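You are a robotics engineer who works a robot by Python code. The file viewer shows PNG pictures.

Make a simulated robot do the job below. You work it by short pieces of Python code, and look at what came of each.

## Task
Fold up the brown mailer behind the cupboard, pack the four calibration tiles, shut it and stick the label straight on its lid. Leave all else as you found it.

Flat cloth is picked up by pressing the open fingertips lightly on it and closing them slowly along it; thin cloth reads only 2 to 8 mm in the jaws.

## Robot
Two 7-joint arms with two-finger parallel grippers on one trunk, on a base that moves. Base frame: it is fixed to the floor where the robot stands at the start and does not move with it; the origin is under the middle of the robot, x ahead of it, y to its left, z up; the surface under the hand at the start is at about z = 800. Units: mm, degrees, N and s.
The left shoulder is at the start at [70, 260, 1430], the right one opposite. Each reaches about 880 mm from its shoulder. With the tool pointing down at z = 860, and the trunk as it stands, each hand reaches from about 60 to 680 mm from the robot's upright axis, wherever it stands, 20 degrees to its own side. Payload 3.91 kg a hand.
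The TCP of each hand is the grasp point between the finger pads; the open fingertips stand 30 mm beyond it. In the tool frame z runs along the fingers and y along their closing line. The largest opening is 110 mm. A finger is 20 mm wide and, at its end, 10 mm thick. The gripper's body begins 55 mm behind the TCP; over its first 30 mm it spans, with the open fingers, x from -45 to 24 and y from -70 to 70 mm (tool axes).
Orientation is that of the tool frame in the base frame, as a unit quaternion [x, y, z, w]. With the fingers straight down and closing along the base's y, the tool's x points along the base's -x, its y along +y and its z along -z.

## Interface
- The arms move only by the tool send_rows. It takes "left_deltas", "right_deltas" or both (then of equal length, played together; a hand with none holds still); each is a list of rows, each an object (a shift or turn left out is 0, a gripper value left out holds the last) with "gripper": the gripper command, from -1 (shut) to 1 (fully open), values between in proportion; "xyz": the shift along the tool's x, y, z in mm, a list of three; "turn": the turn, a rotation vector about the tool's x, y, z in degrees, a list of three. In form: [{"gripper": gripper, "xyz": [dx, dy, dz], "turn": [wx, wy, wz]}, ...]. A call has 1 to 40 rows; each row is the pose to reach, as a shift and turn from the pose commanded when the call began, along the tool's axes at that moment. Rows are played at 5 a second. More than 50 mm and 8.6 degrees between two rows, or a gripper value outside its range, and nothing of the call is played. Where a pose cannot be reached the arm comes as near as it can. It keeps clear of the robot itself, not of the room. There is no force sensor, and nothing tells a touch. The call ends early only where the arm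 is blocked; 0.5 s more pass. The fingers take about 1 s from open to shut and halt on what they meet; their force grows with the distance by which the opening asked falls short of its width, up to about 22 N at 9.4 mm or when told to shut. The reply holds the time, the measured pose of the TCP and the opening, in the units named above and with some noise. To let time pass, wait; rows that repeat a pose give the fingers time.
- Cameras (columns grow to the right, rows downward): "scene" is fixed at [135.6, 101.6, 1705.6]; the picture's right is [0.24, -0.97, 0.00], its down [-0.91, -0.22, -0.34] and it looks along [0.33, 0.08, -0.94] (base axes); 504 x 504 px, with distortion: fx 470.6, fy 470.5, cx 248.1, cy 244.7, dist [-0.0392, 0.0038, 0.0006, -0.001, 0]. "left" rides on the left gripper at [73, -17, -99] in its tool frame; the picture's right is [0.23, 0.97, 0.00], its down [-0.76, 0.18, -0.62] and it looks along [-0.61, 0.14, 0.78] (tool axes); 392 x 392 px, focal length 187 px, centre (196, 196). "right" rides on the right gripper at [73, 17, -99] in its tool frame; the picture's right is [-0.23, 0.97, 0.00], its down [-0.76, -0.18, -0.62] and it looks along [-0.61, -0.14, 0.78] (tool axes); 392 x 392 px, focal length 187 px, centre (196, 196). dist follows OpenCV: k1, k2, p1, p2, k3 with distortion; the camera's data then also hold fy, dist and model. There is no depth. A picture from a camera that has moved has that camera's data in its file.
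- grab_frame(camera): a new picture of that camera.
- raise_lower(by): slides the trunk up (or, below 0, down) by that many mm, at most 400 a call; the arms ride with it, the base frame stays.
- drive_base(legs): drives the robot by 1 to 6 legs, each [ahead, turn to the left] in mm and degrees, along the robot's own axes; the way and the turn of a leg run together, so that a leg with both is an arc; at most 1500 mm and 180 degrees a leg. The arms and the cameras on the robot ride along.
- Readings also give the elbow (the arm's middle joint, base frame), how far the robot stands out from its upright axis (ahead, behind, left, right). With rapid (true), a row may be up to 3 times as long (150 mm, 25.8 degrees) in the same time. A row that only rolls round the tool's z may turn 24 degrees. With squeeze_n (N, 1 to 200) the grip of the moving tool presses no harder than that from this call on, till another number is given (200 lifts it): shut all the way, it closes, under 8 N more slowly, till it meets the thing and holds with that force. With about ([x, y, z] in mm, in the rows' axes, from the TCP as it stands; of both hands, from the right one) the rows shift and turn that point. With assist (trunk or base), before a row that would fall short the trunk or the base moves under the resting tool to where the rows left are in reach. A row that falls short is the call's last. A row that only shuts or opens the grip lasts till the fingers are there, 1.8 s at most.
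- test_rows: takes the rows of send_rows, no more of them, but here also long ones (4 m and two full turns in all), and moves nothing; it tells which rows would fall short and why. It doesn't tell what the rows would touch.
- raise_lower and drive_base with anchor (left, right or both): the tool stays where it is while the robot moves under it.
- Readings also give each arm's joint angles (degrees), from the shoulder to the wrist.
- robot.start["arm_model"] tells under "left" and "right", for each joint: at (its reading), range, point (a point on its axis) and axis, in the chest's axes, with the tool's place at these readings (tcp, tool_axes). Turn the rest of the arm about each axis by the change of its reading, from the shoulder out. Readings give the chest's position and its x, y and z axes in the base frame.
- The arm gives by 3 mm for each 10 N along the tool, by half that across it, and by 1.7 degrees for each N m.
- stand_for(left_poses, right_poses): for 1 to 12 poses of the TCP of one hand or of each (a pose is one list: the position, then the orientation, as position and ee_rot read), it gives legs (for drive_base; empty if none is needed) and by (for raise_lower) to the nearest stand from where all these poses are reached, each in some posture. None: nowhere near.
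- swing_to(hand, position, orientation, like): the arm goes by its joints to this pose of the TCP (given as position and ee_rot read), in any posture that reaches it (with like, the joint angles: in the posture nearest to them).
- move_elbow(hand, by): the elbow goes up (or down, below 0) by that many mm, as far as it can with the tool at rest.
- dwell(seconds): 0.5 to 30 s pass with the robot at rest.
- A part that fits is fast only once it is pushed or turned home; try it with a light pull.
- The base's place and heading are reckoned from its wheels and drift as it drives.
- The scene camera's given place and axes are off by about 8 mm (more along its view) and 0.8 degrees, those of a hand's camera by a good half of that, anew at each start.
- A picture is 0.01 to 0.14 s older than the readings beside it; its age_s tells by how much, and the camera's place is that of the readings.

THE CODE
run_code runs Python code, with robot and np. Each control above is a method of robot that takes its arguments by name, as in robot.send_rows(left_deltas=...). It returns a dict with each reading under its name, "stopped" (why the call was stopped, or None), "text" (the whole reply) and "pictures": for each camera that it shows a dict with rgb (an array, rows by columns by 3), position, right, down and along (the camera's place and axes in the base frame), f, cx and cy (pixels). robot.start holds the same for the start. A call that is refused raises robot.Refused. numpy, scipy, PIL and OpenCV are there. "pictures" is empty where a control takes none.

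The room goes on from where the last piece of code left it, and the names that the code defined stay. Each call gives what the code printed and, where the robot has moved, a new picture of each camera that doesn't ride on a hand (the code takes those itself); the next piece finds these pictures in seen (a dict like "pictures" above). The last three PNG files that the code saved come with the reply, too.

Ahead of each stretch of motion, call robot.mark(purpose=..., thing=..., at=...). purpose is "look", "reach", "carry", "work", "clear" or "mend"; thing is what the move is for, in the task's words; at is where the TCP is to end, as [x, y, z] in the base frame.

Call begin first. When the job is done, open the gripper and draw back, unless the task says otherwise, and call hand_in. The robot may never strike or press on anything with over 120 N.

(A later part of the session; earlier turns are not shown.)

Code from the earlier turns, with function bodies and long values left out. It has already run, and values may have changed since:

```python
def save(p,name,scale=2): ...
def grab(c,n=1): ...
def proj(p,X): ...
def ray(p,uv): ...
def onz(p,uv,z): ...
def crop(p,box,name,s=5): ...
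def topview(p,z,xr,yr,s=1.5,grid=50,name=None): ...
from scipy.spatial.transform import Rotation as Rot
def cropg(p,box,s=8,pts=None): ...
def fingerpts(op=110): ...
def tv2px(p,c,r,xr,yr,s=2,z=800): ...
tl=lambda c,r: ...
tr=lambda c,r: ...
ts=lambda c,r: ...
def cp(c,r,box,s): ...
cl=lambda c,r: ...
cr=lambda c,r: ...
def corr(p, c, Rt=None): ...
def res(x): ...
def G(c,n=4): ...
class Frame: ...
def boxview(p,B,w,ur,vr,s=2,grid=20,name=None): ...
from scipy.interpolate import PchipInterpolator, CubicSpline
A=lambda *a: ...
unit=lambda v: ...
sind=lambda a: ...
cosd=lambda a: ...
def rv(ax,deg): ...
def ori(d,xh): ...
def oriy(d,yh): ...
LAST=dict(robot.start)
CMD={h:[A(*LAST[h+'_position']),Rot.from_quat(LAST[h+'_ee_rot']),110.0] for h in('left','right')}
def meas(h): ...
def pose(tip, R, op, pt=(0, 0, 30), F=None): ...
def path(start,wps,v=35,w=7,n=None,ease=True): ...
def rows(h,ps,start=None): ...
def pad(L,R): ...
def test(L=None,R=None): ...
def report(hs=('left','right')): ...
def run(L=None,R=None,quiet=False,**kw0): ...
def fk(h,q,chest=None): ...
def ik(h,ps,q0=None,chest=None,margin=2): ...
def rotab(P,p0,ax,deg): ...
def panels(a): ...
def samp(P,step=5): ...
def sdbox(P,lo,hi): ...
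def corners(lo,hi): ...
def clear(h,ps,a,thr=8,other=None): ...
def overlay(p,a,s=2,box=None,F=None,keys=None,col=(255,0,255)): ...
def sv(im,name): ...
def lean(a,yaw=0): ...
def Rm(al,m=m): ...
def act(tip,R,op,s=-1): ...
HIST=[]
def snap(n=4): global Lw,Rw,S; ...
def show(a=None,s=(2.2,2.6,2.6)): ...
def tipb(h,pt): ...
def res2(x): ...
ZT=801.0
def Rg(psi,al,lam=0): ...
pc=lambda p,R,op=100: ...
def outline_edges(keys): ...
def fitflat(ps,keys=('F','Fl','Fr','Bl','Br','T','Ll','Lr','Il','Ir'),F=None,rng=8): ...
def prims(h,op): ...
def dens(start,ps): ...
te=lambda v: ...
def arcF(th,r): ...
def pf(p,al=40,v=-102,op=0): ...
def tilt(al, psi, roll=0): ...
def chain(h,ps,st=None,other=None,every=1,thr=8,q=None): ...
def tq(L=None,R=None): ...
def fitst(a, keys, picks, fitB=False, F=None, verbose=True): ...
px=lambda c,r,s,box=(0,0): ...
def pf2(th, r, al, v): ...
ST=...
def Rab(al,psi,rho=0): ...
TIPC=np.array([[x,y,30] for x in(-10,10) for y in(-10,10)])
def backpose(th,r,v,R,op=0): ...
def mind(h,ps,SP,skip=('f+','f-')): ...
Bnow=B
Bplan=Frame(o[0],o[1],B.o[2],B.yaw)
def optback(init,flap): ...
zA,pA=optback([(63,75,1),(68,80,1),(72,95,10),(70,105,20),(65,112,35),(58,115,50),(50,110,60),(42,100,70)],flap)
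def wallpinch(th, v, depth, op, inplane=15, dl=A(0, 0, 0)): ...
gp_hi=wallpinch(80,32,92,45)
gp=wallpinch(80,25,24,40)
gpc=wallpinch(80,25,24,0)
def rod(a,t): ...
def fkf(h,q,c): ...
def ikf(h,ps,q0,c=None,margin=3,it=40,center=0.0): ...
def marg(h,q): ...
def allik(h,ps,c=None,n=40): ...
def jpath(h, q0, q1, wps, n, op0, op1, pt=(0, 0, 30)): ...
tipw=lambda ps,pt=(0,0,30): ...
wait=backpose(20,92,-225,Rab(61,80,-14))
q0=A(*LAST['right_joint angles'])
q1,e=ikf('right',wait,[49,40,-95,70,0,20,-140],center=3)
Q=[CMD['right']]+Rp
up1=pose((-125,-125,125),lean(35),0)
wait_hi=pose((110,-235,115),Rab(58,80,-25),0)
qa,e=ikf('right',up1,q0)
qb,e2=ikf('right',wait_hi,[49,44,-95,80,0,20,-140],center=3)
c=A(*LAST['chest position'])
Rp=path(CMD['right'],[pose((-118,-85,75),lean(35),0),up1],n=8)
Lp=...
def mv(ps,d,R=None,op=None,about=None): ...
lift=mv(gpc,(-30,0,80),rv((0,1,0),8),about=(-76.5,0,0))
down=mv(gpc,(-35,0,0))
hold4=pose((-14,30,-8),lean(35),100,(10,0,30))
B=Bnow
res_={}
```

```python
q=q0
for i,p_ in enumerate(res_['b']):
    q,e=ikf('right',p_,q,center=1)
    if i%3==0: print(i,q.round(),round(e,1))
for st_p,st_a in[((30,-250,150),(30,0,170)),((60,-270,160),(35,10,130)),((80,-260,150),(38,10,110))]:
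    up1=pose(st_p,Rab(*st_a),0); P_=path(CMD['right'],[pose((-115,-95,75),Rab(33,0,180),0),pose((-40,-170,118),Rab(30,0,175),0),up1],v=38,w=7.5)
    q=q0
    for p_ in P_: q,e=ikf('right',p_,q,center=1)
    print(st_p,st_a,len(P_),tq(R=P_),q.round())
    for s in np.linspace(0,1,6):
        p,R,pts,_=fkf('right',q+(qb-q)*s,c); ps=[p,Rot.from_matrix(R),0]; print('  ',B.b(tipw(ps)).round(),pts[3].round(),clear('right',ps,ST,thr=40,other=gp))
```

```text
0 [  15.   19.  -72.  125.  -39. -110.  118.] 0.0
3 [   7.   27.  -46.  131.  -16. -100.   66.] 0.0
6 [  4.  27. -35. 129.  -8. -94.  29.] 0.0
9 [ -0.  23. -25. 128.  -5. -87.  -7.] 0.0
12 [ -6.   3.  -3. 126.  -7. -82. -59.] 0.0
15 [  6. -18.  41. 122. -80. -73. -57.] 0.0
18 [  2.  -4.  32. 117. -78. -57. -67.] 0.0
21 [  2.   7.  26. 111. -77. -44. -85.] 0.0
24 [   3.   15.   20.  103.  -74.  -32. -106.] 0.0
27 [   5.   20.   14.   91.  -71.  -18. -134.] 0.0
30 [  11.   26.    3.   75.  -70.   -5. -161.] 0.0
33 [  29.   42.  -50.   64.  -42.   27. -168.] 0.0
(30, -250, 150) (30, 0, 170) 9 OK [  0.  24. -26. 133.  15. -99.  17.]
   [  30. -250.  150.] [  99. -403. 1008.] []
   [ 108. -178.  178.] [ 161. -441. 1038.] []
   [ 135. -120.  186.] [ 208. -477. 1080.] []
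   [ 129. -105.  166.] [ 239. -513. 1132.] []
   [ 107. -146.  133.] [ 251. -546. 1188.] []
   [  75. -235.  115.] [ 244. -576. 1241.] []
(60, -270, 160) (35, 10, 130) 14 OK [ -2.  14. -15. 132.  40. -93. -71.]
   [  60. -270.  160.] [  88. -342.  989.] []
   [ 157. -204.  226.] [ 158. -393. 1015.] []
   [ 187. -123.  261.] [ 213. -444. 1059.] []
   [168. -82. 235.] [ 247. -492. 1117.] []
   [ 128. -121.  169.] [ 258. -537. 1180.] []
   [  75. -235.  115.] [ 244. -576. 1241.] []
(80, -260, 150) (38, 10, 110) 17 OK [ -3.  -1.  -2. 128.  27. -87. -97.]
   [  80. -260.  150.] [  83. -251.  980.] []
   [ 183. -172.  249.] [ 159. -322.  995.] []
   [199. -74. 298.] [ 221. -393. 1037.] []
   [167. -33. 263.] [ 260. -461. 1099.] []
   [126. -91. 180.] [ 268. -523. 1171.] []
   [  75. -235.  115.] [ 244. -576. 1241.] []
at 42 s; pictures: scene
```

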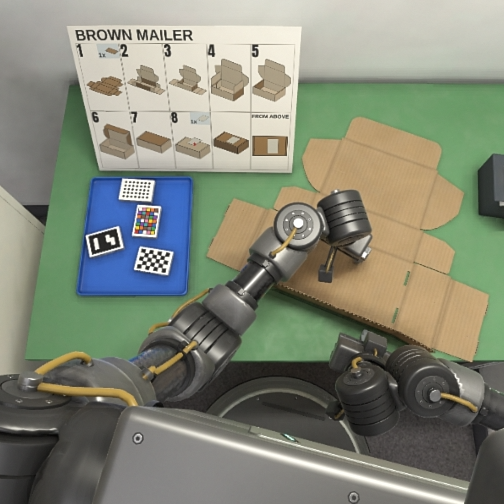

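```python
inp,dep,v0=15,24,25
g_hi=wallpinch(80,v0+7,92,45,inp); g_=wallpinch(80,v0,dep,36,inp); gpc=wallpinch(80,v0,dep,0,inp)
Lq=path(CMD['left'],[pose((40,47,22),lean(12,-14),95,(10,0,30)),pose((-25,v0+27,92),rv((1,0,0),-inp*0.7)*lean(12,-55),60),g_hi,g_],v=28,w=6)+[gpc]
up1=pose((30,-250,150),Rab(30,0,170),0); Rp=path(CMD['right'],[pose((-115,-95,75),Rab(33,0,180),0),pose((-40,-170,118),Rab(30,0,175),0),up1],n=13)
print(tq(Lq,Rp),[clear('left',l,ST,other=Rp[min(i,12)]) for i,l in enumerate(Lq[:-1]) if clear('left',l,ST,other=Rp[min(i,12)])],[clear('right',r,ST) for r in Rp if clear('right',r,ST)])
if tq(Lq,Rp)=='OK':
    robot.mark(purpose='reach',thing='brown mailer: pinch the front wall',at=[float(a) for a in gpc[0]])
    if run(Lq,Rp):
        robot.mark(purpose='reach',thing='brown mailer: right hand beside the back wall',at=[float(a) for a in wait_hi[0]])
        r=robot.swing_to(hand='right',position=[float(a) for a in wait_hi[0]],orientation=[float(a) for a in wait_hi[1].as_quat()],like=[float(a) for a in qb]); LAST.update(r); CMD['right']=list(wait_hi); print(r['stopped']); report()
    snap(); show(ST)
```

```text
OK [] []
left pos [362.2  39.5 854.5] err(box) [-1.2   1.96  0.33] roterr [ 0.13  0.08 -0.12] open 3.0 q [-5.9, -7.6, -29.8, 108.1, 29.5, -92.8, -101.2]
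right pos [ 419.2 -255.4  981.1] err(box) [-1.57  1.62  1.62] roterr [-0.2  -0.1  -0.17] open 0.0 q [0.6, 24.8, -27.2, 133.6, 14.4, -99.3, 18.7]
t 49.4 chest [-0.1, -0.6, 1360.0] base [0.4, 0.5, -0.1]
None
left pos [362.2  39.4 854.5] err(box) [-1.19  1.86  0.33] roterr [ 0.13  0.08 -0.12] open 3.0 q [-5.9, -7.5, -29.8, 108.1, 29.5, -92.9, -101.2]
right pos [ 474.7 -274.8  933.6] err(box) [ 0.62  0.76 -0.8 ] roterr [ 0.09 -0.2  -0.03] open 0.0 q [57.4, 61.1, -102.9, 96.4, -6.3, 20.7, -155.9]
t 53.3 chest [0.0, -0.7, 1359.8] base [0.4, 0.5, -0.1]
at 53 s; pictures: scene, s.png, l.png, r.png
```

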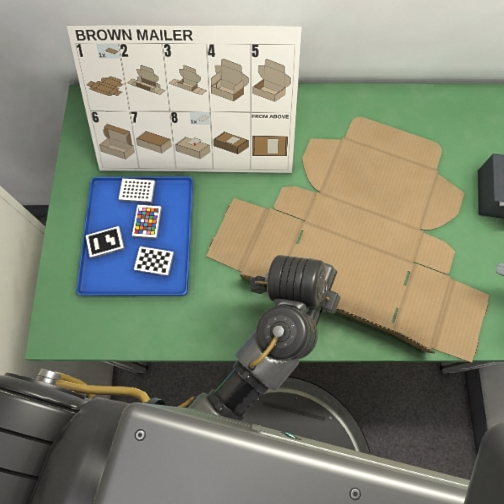

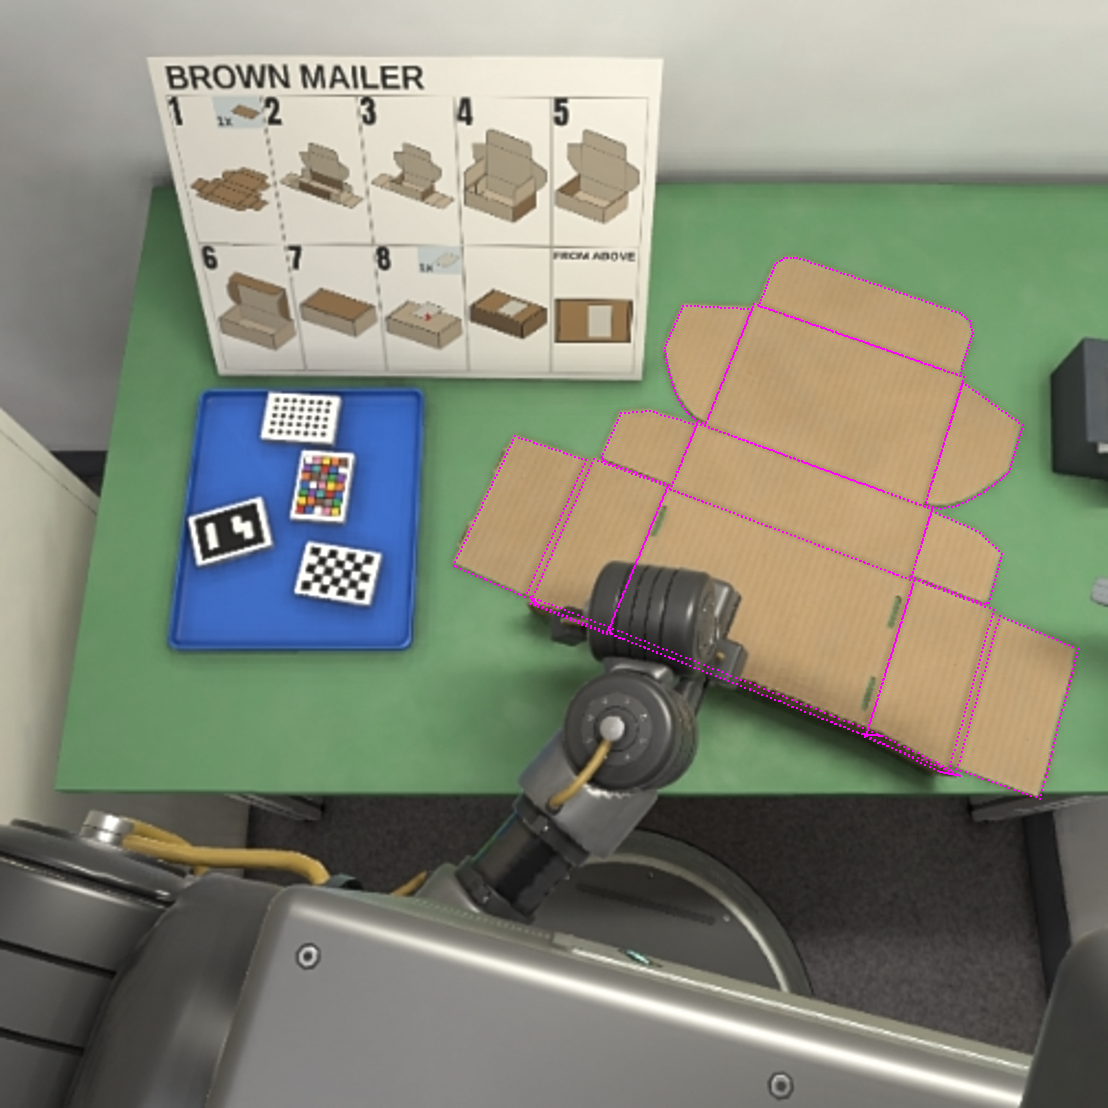

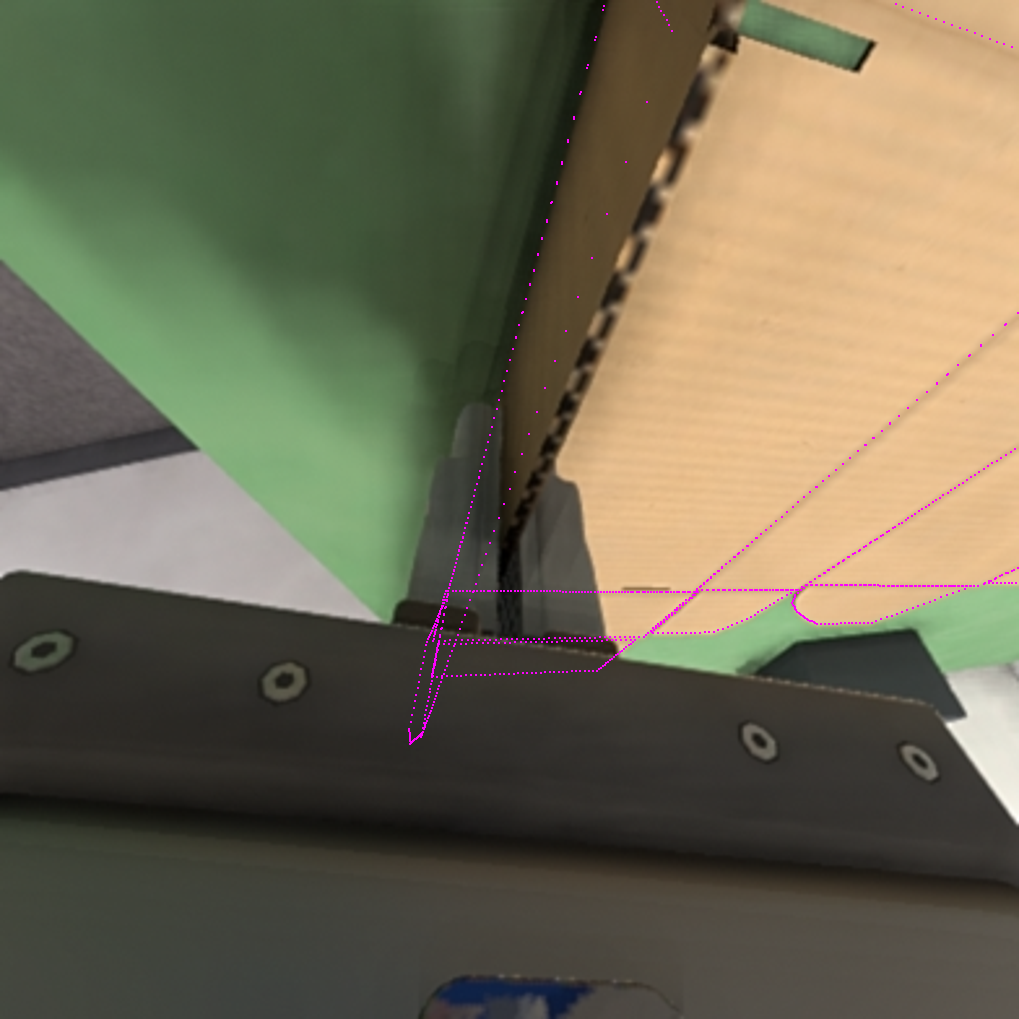

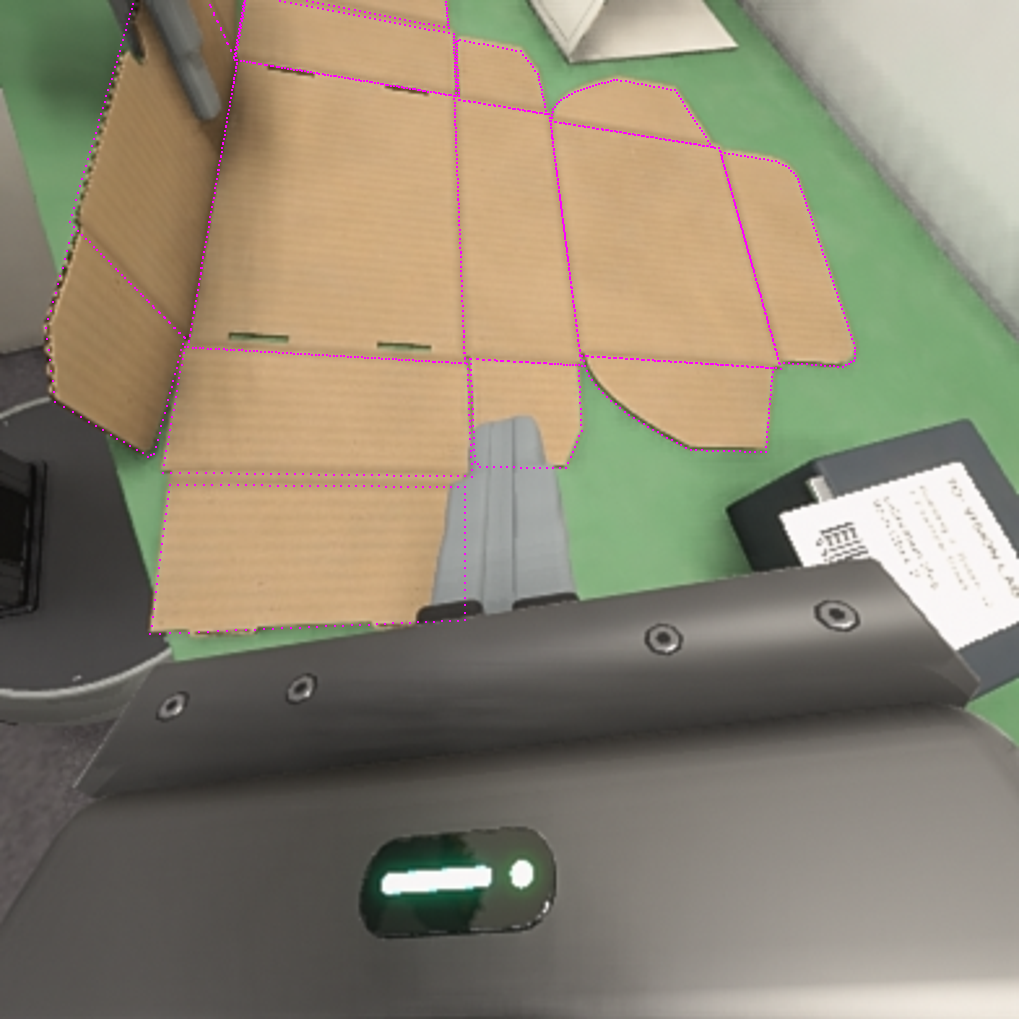

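```python
Rlab=Rw; Bn=fitflat([S],keys=('Bl','Br','T','Ll','Lr','Il','Ir')); 
lift=mv(gpc,(-33,0,75),rv((0,1,0),7),about=(-76.5,0,0))
Lp=path(CMD['left'],[mv(gpc,(-5,0,20),rv((0,1,0),2),about=(-76.5,0,0)),lift],v=12)
B=Bplan; w1=pose((165,-205,22),Rab(61,80,-5),0); B=Bnow
Rp=path(CMD['right'],[pose((100,-222,65),Rab(60,80,-15),0),w1],n=len(Lp))
print(len(Lp),tq(Lp,Rp),[clear('right',r,ST,thr=15) for r in Rp[::2]+[w1]])
if tq(Lp,Rp)=='OK':
    robot.mark(purpose='carry',thing='brown mailer: tilt the blank to free the back wall',at=[float(a) for a in lift[0]])
    run(Lp,Rp); snap(); show(None)
```

```text
fit 267 [443.52  -7.34 803.5 ] -8.71 rms 0.35 mean -0.18
8 OK [[], [], [], [], []]
left pos [336.   42.  929.1] err(box) [-0.73  0.52 -0.82] roterr [-0.   -0.33  0.09] open 3.0 q [0.7, -1.0, -39.0, 120.6, 28.1, -113.9, -85.1]
right pos [ 533.3 -255.4  841.7] err(box) [ 0.81 -0.53  1.66] roterr [-0.22  0.16 -0.2 ] open 0.0 q [48.0, 43.9, -97.0, 66.6, -3.9, 34.3, -138.6]
t 55.3 chest [-0.1, -0.6, 1359.5] base [0.4, 0.5, -0.1]
at 55 s; pictures: scene, s.png, l.png, r.png
```

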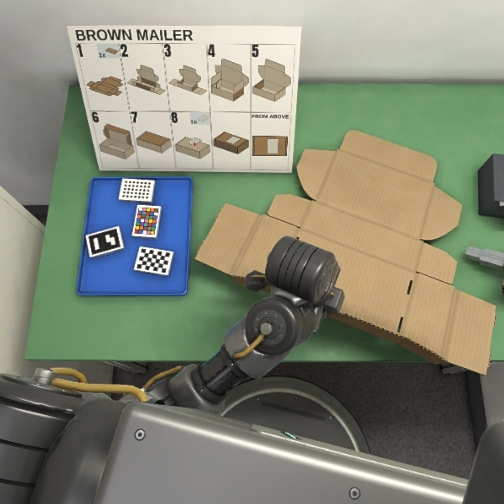

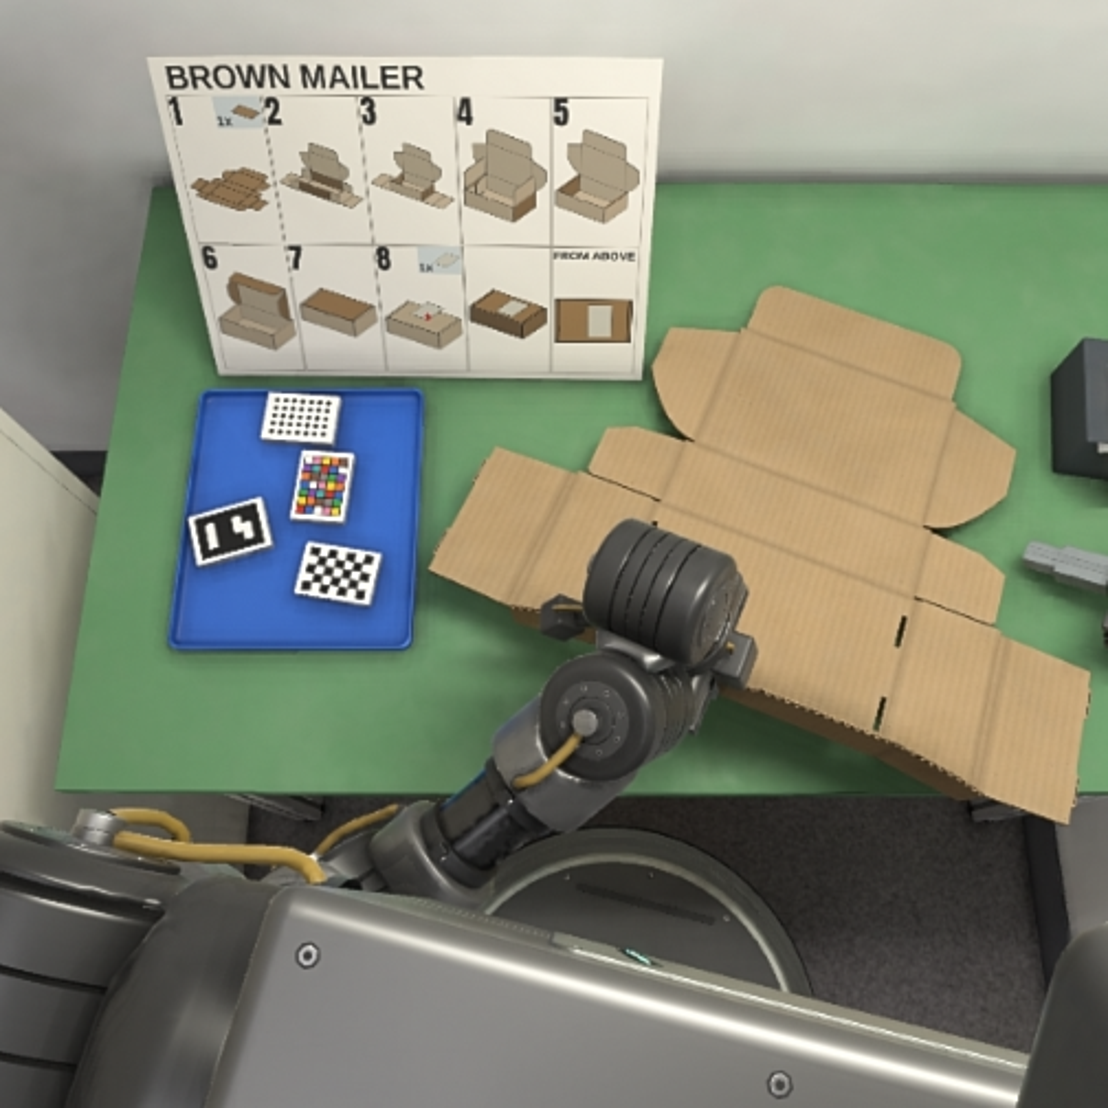

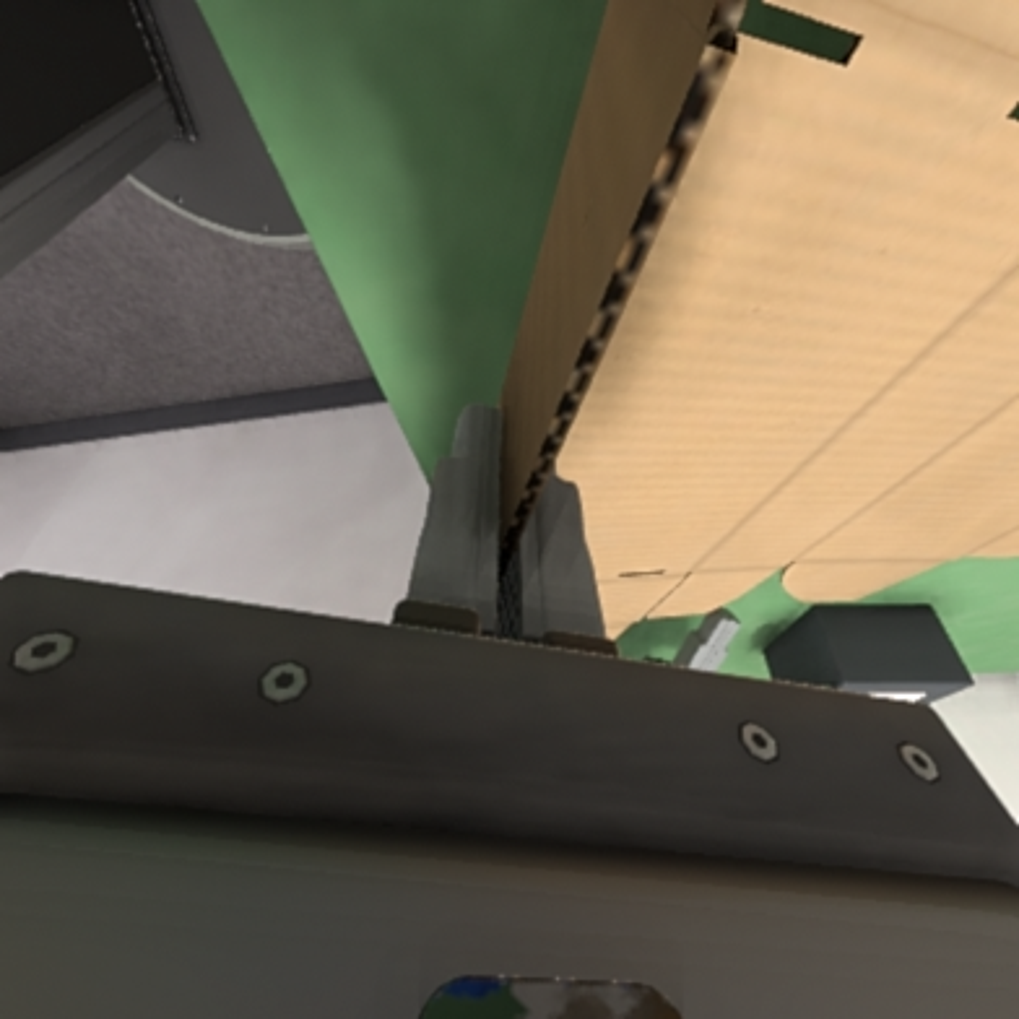

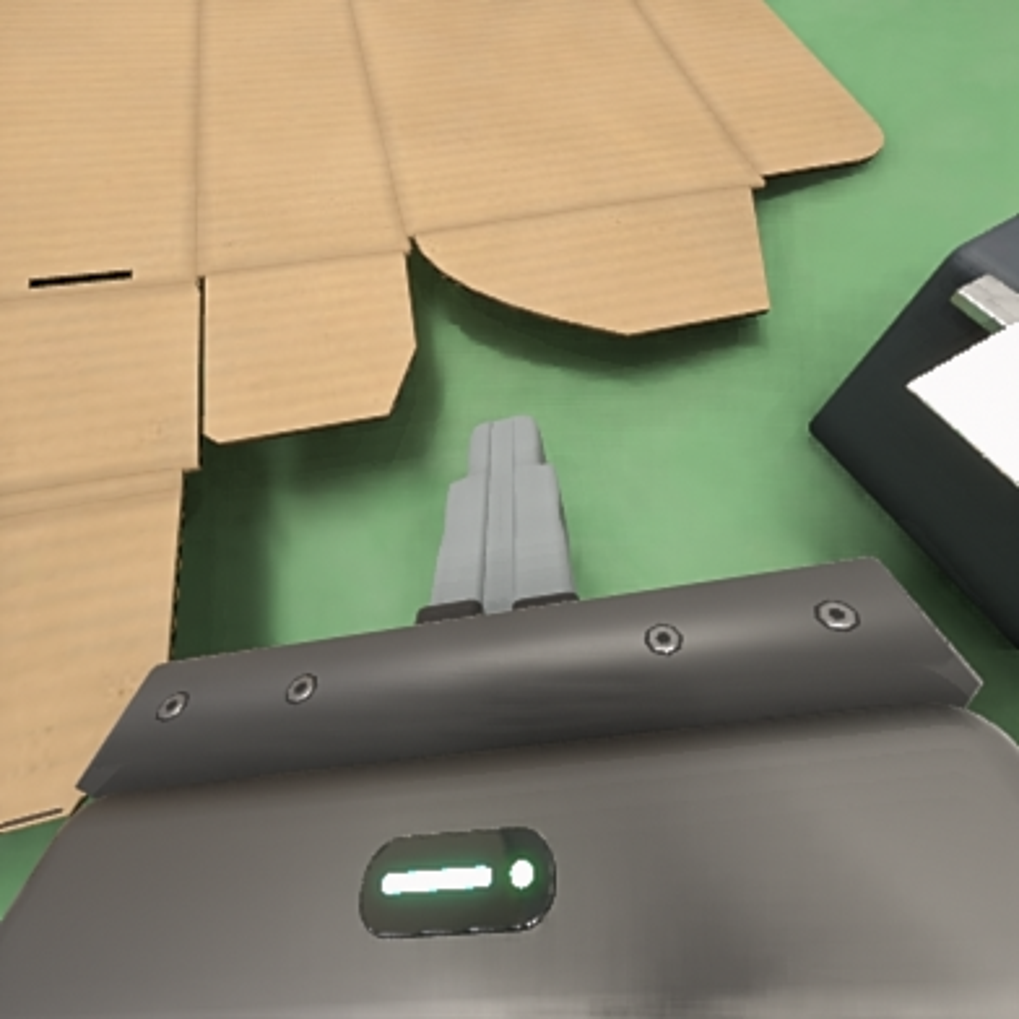

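```python
def tri(*obs_):
    M=np.zeros((3,3)); b=np.zeros(3)
    for p,uv in obs_:
        d=unit(ray(p,uv)); Pm=(np.eye(3)-np.outer(d,d)); M+=Pm; b+=Pm@p['position']
    X=np.linalg.solve(M,b); return X,max(np.linalg.norm(np.cross(unit(ray(p,uv)),X-p['position'])) for p,uv in obs_)
for nm,r_,s_ in[('flap wide',(627,335),(1008,493)),('flap top',(768,310),(1015,454)),('ear c1',(415,347),(982,551)),('ear c2',(389,414),(1005,576)),('notch',(412,240),(927,527)),('ear low',(208,440),(998,623)),('lid corner',(765,181),(957,400))]:
    X,e=tri((Rw,px(*r_,2.6)),(S,px(*s_,2.2))); print(nm,Bplan.b(X),round(e,1))
p,R=meas('right'); print(Bplan.b(p+R.apply(TIPC)))
```

```text
flap wide [ 216.39 -174.63   20.62] 1.7
flap top [ 267.33 -174.11   10.54] 1.0
ear c1 [ 146.01 -164.14   31.59] 1.8
ear c2 [ 132.39 -188.53   31.69] 0.2
notch [ 151.95 -112.12   29.14] 0.3
ear low [  82.34 -189.69   44.33] 0.2
lid corner [ 300.5  -107.82    8.08] 1.7
[[ 155.95 -209.2    14.11]
 [ 175.72 -211.89   15.59]
 [ 156.   -199.32   31.5 ]
 [ 175.76 -202.01   32.98]]
at 55 s; pictures: none, as the robot has not moved
```

```python
B=Bplan
Rp=path(CMD['right'],[pose((169,-180,10),Rab(64,83,-2),0),pose((170,-150,8.5),Rab(64,84,0),0),pose((170,-122,8.5),Rab(64,84,0),0)],v=18,ease=False)
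n1_=len(Rp)
under=backpose(13,93,-101,Rab(63,82,-6))
Rp+=path(Rp[-1],[pose((169,-120,9),Rab(64,84,0),0),under],n=7,ease=False)
B=Bnow; down=mv(gpc,(-35,0,-0.5)); 
Lp=[CMD['left']]*n1_+path(CMD['left'],[mv(gpc,(-35,0,15),rv((0,1,0),-1),about=(-76.5,0,0)),down],n=8)
B=Bplan
print(len(Lp),tq(Lp,Rp),[clear('right',r,{**ST,'B':13,'Lr':26},thr=12) for r in(Rp[2],Rp[n1_],Rp[-1])])
hold4=pose((-14,30,-8),lean(35),100,(10,0,30))
rel=[mv(down,(0,0,0),op=30)]
L2=rel+path(rel[0],[wallpinch(80,32,85,45,15),pose((-45,35,100),rv((1,0,0),-8)*lean(20,-50),70),pose((-22,30,60),lean(33,-8),95,(10,0,30)),pose((-14,30,12),lean(35),100,(10,0,30)),hold4],v=28,w=6.5)
print(len(L2),tq(L=Lp[n1_+1::2]+L2),[(i,clear('left',l,ST)) for i,l in enumerate(L2) if clear('left',l,ST)])
```

```text
13 OK [['f+/table 2', 'f-/table 2', 'body/label 11', 'prot/table 7'], ['f+/table 2', 'f+/L 5', 'f+/Lr 3', 'f-/table 2', 'f-/B 9', 'f-/Br 10', 'f-/L 3', 'f-/Lr 1', 'k+/Lr 2', 'k-/Br 4', 'k-/Lr 1', 'prot/table 7'], ['f+/table 2', 'f+/L -3', 'f+/Lr -4', 'f-/table 1', 'f-/B 7', 'f-/Br 9', 'f-/L -3', 'f-/Lr -5', 'k+/Lr -5', 'k-/B 8', 'k-/Br 3', 'k-/Lr -7', 'body/Br 10', 'body/Lr 6', 'prot/table 6', 'prot/Br 6']]
22 OK [(21, ['f+/table -6', 'f+/base -4', 'f-/table -6', 'f-/base -4', 'body/F 3', 'body2/F 4'])]
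at 55 s; pictures: scene
```

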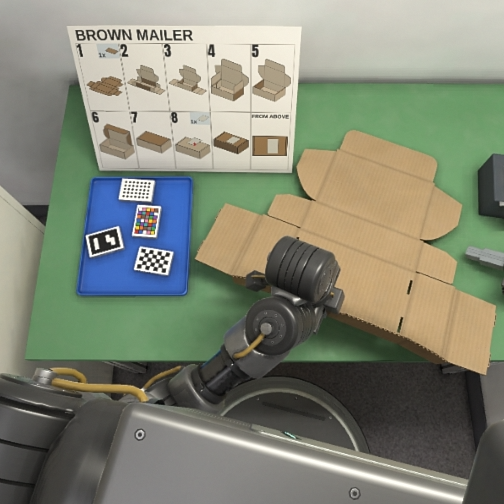

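```python
robot.mark(purpose='reach',thing='brown mailer: fingers under the lid and back wall',at=[float(a) for a in under[0]])
run(Lp,Rp); snap(); show(None)
for nm,s_ in[('slots',[(897,630),(872,710)])]: pass
```

```text
left pos [326.9  43.7 854.7] err(box) [-1.74  0.85  1.03] roterr [0.14 0.43 0.57] open 3.6 q [-10.1, -3.7, -33.5, 113.3, 29.3, -92.5, -96.9]
right pos [ 555.7 -157.1  825.8] err(box) [ 2.75 -3.36  0.51] roterr [-0.05 -0.1  -0.05] open 0.0 q [47.9, 32.0, -97.0, 60.1, -3.1, 31.9, -138.6]
t 58.4 chest [-0.5, -0.7, 1359.6] base [0.4, 0.5, -0.1]
at 58 s; pictures: scene, s.png, l.png, r.png
```

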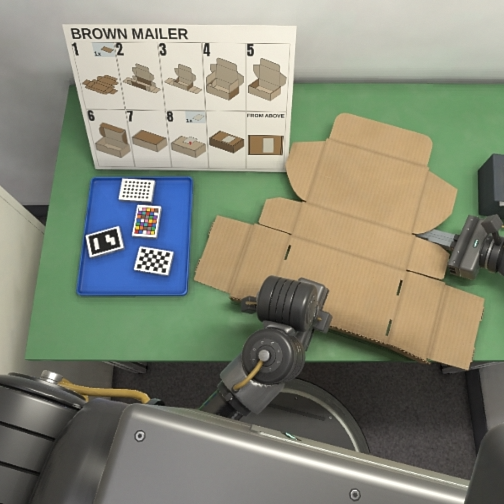

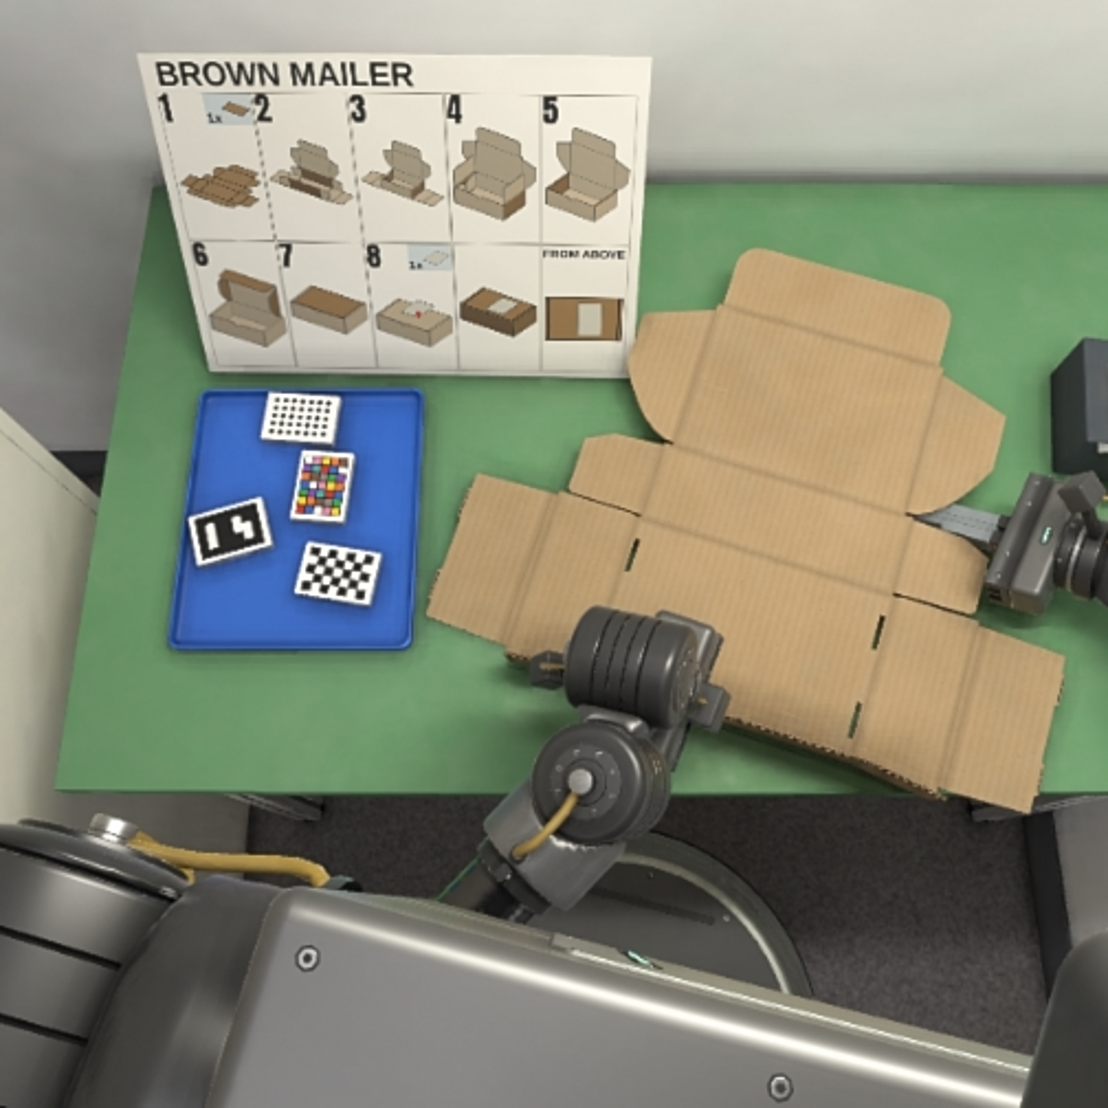

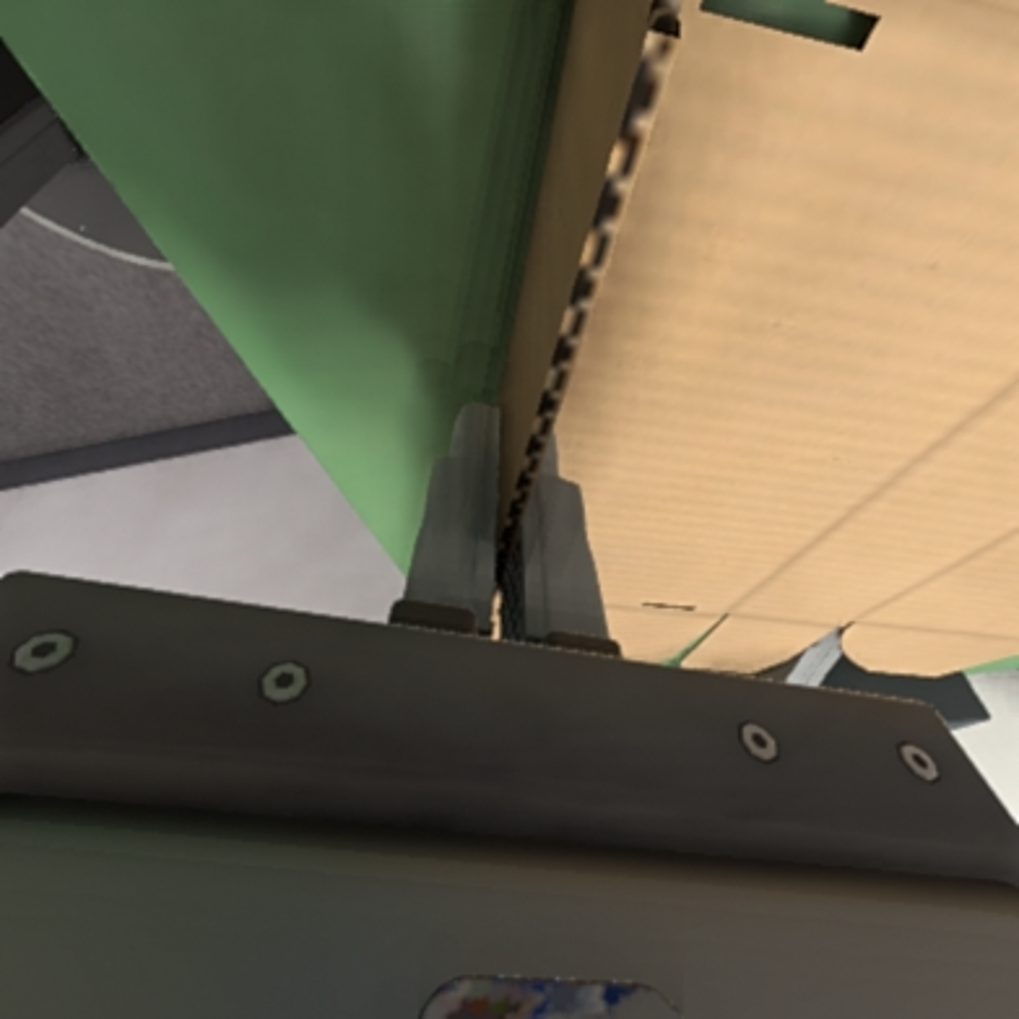

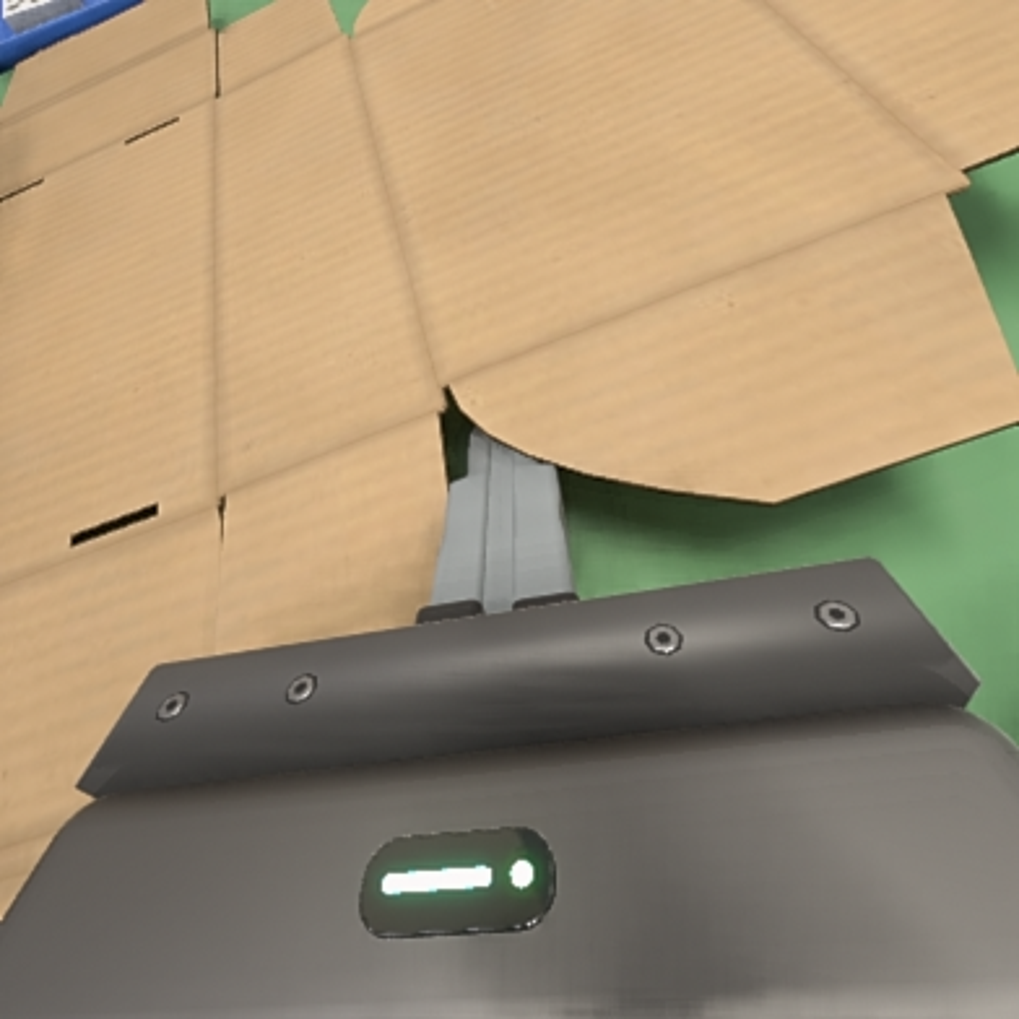

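```python
for nm,r_,s_ in[('flap wide',(775,502),(993,471)),('notch',(447,385),(912,513)),('lid corner',(968,180),(944,371)),('slot R far end',(157,510),(882,617)),('slot R near end',(72,541),(876,648)),('slot L far',(179,119),(636,540)),('notch L',(350,37),(672,441)),('slit R',(222,497),(896,593))]:
    X,e=tri((Rw,px(*r_,2.6)),(S,px(*s_,2.2))); print(nm,Bplan.b(X),round(e,1))
p,R=meas('right'); print(Bplan.b(p+R.apply(TIPC))); print(Bplan.b(p+R.apply(corners(*prims('right',0)['body']))))
sv(np.hstack([overlay(HIST[-2][0]['scene'],None,8,(260,120,320,210)),overlay(S,None,8,(260,120,320,210))]),'a.png')
sv(overlay(S,None,8,(390,190,504,310)),'b.png'); sv(overlay(Lw,None,7,(230,210,392,290)),'c.png')
for s_ in [HIST[-2][0]['scene'],HIST[-1][0]['scene']]:
    pass
print(onz(S,px(218,374,2.2),ZT),onz(S,px(643,380,2.2),ZT),onz(S,px(207,370,2.2),ZT),onz(S,px(632,378,2.2),ZT))
```

```text
flap wide [ 225.44 -151.93   37.46] 0.6
notch [158.94 -95.12  32.03] 0.1
lid corner [301.97 -81.59  48.22] 0.6
slot R far end [  61.19 -101.36   13.38] 0.3
slot R near end [  32.57 -104.66   11.67] 0.1
slot L far [ 45.76 127.74  13.61] 0.2
notch L [143.12 130.53  28.65] 1.4
slit R [  85.6  -105.56   18.41] 0.1
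[[ 163.02 -108.08   -1.14]
 [ 182.85 -109.92    0.76]
 [ 162.19  -98.83   16.57]
 [ 182.01 -100.67   18.47]]
[[  89.73 -210.89   32.15]
 [  93.5  -184.44   18.51]
 [ 228.5  -223.8    45.45]
 [ 232.27 -197.35   31.81]
 [  87.68 -188.23   75.55]
 [  91.45 -161.77   61.91]
 [ 226.45 -201.14   88.84]
 [ 230.22 -174.69   75.2 ]]
[551.01 559.29 801.  ] [644.81 146.61 801.  ] [552.69 571.73 801.  ] [644.39 157.63 801.  ]
at 58 s; pictures: a.png, b.png, c.png
```

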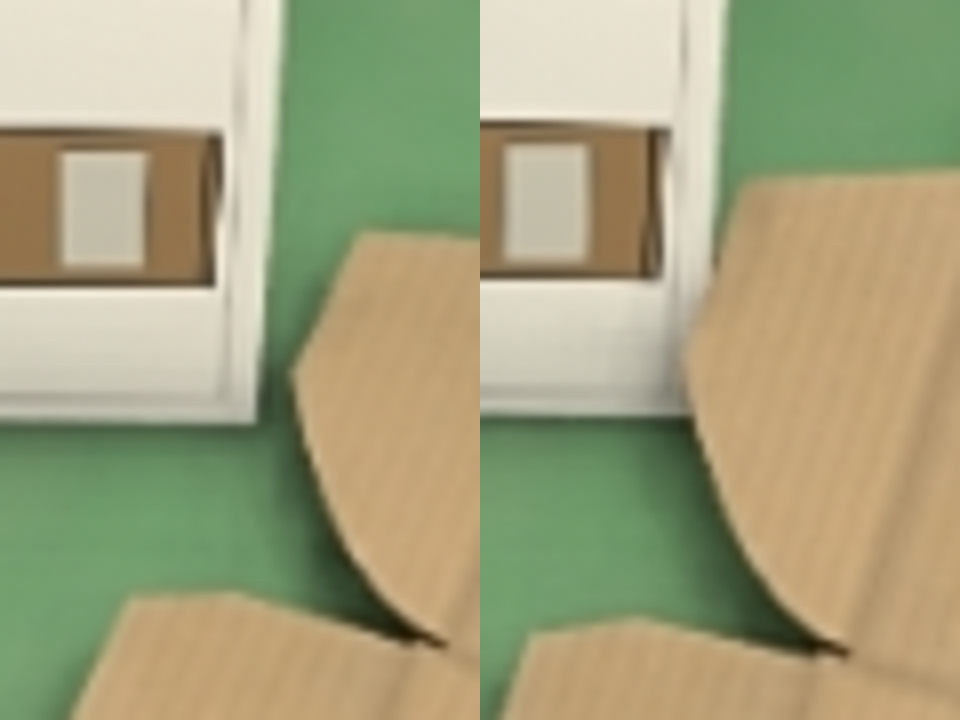

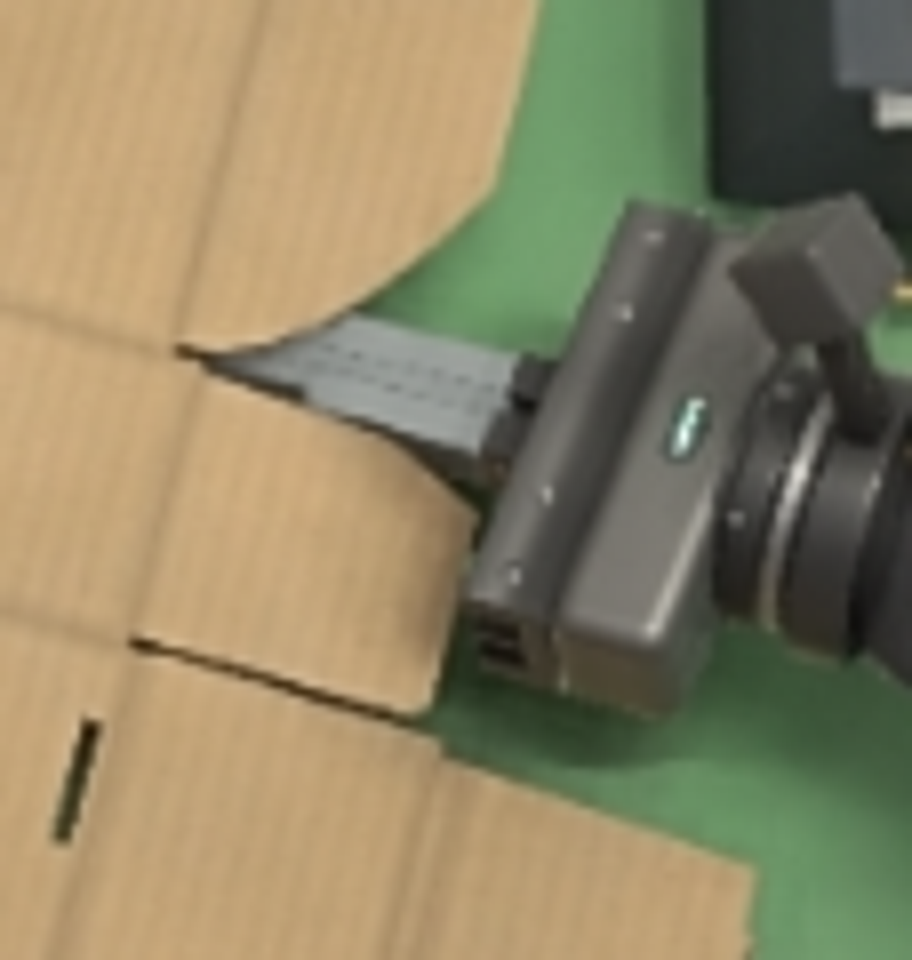

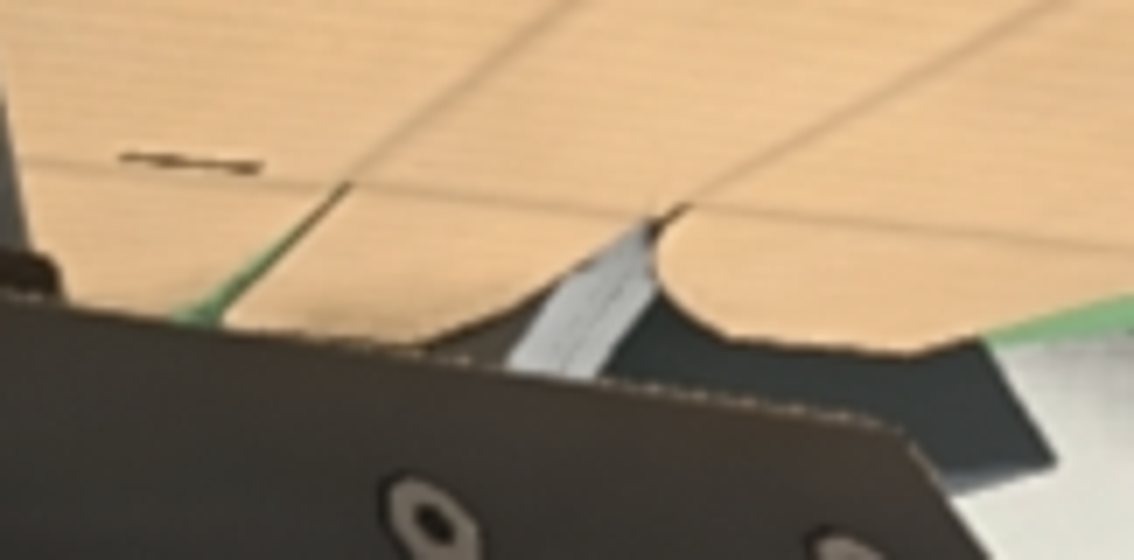

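```python
o=Bplan.w([-2.2,9.4,0]); B=Frame(o[0],o[1],803.5,Bplan.yaw+3.85)
hold4=pose((-12,25,-8),lean(35),100,(10,0,30))
rel=[[CMD['left'][0],CMD['left'][1],30.]]
L2=rel+path(rel[0],[wallpinch(84,27,85,45,15),pose((-45,30,100),rv((1,0,0),-8)*lean(20,-50),70),pose((-20,25,60),lean(33,-8),95,(10,0,30)),pose((-12,25,14),lean(35),100,(10,0,30)),hold4],v=28,w=6.5)
ok=tq(L=L2); print(len(L2),ok,[(i,clear('left',l,{**ST,'F':84})) for i,l in enumerate(L2) if clear('left',l,{**ST,'F':84})])
if ok=='OK':
    robot.mark(purpose='reach',thing='brown mailer: hold the base down',at=[float(a) for a in hold4[0]])
    run(L=L2); snap(); show({**ST,'B':15})
```

```text
22 OK [(20, ['body/F 7']), (21, ['f+/table -6', 'f+/base -0', 'f-/table -6', 'f-/base 1', 'body/F -2', 'body2/F 6'])]
left pos [389.9  32.7 834. ] err(box) [ 1.29 -0.89  8.19] roterr [-0.01 -0.56  0.26] open 99.0 q [32.7, 14.5, -105.0, 100.1, 49.9, -81.0, 51.1]
right pos [ 552.9 -153.5  826. ] err(box) [-0.57 -0.18  0.71] roterr [ 0.05 -0.08  0.06] open 0.0 q [47.7, 31.6, -97.0, 59.8, -3.1, 31.7, -138.7]
t 63.6 chest [-1.9, -0.4, 1360.2] base [0.4, 0.5, -0.1]
at 64 s; pictures: scene, s.png, l.png, r.png
```

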